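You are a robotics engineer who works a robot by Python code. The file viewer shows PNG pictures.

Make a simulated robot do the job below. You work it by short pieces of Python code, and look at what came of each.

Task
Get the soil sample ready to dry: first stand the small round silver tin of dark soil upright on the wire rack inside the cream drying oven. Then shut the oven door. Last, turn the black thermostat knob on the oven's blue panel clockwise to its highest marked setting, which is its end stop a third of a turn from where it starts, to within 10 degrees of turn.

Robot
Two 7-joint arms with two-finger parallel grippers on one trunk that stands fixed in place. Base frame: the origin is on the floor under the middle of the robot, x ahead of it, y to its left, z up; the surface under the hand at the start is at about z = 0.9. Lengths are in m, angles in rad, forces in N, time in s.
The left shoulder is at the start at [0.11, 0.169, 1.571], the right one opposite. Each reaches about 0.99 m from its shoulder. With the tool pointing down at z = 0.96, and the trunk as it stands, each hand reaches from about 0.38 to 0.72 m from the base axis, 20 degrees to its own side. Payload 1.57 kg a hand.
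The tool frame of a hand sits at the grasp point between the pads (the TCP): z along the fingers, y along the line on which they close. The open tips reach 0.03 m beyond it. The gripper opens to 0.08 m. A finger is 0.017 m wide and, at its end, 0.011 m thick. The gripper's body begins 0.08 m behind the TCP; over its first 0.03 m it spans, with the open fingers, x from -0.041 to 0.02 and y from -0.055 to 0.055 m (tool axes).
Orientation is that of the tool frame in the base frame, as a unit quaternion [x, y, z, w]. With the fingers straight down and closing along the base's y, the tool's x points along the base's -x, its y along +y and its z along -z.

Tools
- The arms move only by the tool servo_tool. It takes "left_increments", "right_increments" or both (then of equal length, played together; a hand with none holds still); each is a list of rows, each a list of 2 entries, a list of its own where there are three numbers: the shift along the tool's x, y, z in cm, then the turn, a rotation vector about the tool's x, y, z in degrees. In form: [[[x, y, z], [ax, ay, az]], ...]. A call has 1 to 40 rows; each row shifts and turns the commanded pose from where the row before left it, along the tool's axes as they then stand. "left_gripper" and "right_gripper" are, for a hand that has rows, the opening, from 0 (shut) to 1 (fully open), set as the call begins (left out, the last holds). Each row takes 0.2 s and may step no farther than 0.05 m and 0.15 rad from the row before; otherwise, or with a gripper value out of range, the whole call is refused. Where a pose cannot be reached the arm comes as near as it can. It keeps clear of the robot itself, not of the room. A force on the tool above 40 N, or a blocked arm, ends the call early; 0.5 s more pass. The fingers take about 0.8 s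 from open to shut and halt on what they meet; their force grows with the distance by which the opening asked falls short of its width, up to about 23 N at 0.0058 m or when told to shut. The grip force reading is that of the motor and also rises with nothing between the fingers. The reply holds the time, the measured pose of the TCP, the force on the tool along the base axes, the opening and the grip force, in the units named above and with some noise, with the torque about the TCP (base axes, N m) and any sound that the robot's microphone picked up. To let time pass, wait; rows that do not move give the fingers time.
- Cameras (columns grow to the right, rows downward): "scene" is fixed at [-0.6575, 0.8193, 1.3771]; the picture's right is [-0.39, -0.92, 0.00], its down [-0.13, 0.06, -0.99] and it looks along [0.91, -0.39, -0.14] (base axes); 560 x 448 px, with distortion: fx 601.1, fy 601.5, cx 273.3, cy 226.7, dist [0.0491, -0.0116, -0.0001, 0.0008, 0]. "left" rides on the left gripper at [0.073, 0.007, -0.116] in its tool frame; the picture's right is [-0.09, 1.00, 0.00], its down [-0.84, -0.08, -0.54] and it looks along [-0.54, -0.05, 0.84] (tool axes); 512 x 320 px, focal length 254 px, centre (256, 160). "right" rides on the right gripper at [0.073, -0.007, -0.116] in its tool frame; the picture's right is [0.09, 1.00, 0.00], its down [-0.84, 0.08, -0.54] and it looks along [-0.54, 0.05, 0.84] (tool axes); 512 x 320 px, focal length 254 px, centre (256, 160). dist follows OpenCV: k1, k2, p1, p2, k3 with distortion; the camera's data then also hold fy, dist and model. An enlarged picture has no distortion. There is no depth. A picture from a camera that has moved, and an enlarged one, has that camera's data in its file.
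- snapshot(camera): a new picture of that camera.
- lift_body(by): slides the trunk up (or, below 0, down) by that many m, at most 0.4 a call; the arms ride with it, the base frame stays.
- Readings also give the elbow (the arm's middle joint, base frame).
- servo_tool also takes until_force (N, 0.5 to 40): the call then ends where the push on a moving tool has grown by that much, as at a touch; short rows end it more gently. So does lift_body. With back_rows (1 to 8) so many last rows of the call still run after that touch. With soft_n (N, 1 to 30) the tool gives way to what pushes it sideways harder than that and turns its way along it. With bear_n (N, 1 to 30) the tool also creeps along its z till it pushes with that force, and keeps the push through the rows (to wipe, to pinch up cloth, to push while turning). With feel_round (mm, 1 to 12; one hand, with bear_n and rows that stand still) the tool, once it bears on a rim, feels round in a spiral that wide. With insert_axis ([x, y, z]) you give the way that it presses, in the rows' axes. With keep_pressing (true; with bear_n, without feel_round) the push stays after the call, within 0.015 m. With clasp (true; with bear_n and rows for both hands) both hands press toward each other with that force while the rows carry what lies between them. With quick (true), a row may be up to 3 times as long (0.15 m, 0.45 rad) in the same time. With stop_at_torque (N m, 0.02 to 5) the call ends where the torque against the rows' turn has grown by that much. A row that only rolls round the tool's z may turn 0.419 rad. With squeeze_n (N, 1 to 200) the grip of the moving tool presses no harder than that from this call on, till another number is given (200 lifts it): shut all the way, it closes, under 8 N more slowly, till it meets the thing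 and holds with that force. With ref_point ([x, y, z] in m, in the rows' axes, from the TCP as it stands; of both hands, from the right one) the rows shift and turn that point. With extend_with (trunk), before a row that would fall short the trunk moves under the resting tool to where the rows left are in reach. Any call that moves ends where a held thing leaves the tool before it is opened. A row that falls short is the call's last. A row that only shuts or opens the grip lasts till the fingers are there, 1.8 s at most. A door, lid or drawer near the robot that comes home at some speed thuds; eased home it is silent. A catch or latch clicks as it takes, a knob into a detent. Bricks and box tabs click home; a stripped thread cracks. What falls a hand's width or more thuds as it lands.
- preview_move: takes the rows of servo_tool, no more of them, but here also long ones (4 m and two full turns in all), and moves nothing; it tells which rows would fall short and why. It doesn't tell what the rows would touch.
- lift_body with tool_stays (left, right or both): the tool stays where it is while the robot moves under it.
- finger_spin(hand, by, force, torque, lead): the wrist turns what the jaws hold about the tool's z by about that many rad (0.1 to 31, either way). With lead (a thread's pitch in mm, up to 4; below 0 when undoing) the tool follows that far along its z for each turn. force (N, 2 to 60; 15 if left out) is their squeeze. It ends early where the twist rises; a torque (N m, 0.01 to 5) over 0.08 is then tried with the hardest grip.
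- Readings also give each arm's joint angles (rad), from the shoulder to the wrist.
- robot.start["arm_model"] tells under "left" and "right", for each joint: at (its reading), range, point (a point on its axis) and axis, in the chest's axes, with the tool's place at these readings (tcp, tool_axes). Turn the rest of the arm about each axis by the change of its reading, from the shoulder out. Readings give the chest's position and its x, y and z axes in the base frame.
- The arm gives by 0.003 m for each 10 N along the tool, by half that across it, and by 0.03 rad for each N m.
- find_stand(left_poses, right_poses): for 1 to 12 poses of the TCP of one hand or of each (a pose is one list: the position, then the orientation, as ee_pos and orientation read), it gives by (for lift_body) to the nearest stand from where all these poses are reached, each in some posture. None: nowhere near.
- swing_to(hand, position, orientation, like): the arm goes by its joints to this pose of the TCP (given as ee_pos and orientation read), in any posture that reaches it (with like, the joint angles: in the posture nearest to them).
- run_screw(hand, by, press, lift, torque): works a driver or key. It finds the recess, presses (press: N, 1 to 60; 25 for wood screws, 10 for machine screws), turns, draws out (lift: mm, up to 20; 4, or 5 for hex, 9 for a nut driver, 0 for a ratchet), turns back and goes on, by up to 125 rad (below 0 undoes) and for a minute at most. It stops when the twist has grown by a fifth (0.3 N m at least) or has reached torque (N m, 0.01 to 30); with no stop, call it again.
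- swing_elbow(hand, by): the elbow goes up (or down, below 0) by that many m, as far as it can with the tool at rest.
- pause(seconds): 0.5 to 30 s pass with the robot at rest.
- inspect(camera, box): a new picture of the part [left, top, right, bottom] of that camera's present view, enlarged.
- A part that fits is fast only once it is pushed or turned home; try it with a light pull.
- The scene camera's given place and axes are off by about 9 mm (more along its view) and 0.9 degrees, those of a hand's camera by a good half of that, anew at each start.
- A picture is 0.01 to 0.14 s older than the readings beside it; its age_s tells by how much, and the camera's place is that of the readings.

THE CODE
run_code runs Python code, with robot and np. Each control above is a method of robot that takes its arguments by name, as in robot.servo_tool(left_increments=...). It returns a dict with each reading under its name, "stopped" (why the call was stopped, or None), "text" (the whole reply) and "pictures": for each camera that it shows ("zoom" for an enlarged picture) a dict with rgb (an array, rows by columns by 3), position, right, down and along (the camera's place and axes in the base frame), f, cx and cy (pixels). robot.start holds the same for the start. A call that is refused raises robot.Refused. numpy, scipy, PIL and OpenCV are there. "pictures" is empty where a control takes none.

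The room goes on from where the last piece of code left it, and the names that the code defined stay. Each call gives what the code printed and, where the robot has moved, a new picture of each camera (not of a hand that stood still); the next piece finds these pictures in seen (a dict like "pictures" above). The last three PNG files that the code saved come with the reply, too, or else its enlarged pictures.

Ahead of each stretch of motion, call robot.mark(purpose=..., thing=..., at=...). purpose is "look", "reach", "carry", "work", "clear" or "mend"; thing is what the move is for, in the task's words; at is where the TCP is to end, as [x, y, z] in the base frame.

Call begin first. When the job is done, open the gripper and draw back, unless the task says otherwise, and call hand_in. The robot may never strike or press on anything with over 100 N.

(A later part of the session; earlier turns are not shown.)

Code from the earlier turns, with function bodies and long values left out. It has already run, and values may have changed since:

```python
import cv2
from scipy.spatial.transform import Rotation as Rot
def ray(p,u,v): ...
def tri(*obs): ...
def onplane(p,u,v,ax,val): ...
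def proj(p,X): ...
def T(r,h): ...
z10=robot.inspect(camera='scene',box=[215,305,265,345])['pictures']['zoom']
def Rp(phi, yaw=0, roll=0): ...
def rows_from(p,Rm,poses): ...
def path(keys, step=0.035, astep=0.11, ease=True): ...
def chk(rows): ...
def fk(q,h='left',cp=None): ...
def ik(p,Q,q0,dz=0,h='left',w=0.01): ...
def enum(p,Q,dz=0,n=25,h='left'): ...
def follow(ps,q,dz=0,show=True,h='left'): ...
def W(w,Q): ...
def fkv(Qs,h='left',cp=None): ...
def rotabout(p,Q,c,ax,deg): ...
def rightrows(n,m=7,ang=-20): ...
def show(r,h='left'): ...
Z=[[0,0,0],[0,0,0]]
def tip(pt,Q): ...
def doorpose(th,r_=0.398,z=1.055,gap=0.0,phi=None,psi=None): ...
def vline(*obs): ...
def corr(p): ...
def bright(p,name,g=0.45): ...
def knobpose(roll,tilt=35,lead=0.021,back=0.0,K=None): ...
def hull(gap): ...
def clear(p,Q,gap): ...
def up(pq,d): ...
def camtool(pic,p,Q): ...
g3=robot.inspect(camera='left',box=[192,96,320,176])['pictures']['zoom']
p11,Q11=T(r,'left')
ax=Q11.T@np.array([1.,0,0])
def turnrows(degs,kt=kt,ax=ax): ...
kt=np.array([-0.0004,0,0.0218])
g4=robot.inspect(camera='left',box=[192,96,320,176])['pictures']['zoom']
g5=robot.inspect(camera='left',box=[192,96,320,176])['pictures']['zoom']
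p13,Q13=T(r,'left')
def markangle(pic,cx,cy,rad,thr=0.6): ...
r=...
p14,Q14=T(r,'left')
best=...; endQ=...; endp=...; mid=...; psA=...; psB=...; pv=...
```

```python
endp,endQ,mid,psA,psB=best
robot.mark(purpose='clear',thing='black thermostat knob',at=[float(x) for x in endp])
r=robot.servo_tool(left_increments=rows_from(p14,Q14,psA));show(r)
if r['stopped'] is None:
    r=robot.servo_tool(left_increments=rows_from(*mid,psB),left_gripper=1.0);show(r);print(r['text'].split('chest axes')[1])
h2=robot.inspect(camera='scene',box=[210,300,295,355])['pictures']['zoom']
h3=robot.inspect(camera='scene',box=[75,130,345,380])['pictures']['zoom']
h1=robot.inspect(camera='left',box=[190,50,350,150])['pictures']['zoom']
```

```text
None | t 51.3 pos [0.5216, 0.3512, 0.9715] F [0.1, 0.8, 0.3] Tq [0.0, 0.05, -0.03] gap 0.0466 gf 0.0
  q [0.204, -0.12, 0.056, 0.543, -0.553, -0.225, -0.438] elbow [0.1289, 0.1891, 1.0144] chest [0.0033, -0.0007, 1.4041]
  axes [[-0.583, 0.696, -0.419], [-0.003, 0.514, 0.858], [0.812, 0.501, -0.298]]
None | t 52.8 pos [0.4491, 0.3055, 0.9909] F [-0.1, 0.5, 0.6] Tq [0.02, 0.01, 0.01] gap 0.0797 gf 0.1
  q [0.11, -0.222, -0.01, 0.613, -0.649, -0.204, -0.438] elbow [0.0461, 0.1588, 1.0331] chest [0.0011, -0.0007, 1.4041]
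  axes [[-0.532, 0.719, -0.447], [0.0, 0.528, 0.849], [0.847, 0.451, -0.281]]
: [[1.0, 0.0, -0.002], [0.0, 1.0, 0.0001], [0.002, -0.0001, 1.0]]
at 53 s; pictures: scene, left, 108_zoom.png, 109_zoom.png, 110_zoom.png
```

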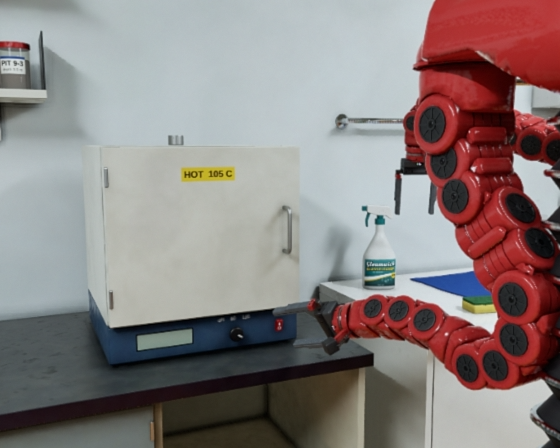

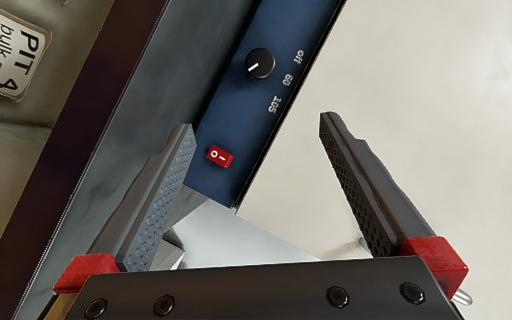

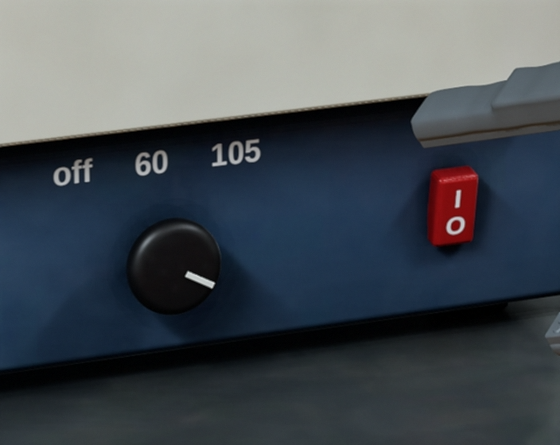

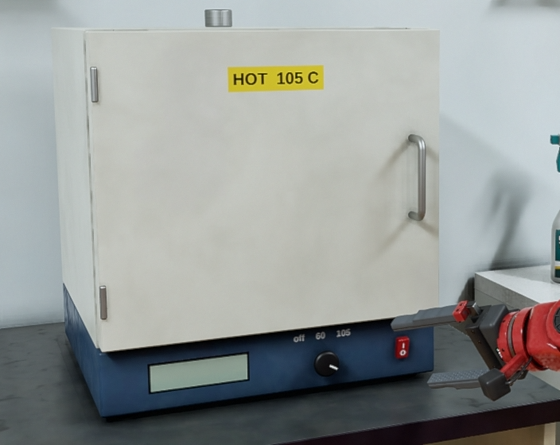

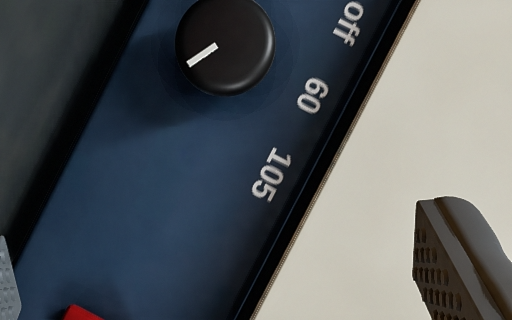

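```python
def ang(pic,a,b):
    d=onplane(pic,*b,0,0.58)-onplane(pic,*a,0,0.58);return round(float(np.degrees(np.arctan2(-d[1],d[2]))),1)
print('start',ang(z10,(248,316),(247,263)),'end scene',ang(h2,(186.5,274),(213.5,285.5)),'end hand',ang(h1,(216,45.5),(188.5,63.5)))
print('door corners',[onplane(h3,u,v,0,0.585) for u,v in [(86,31),(440,30)]])
```

```text
start -0.6 end scene 118.7 end hand 120.3
door corners [array([0.585 , 0.6644, 1.3619]), array([0.585 , 0.2292, 1.3611])]
at 53 s; pictures: none, as the robot has not moved
```

Request:
hand_in()

```text
Handed in.
```

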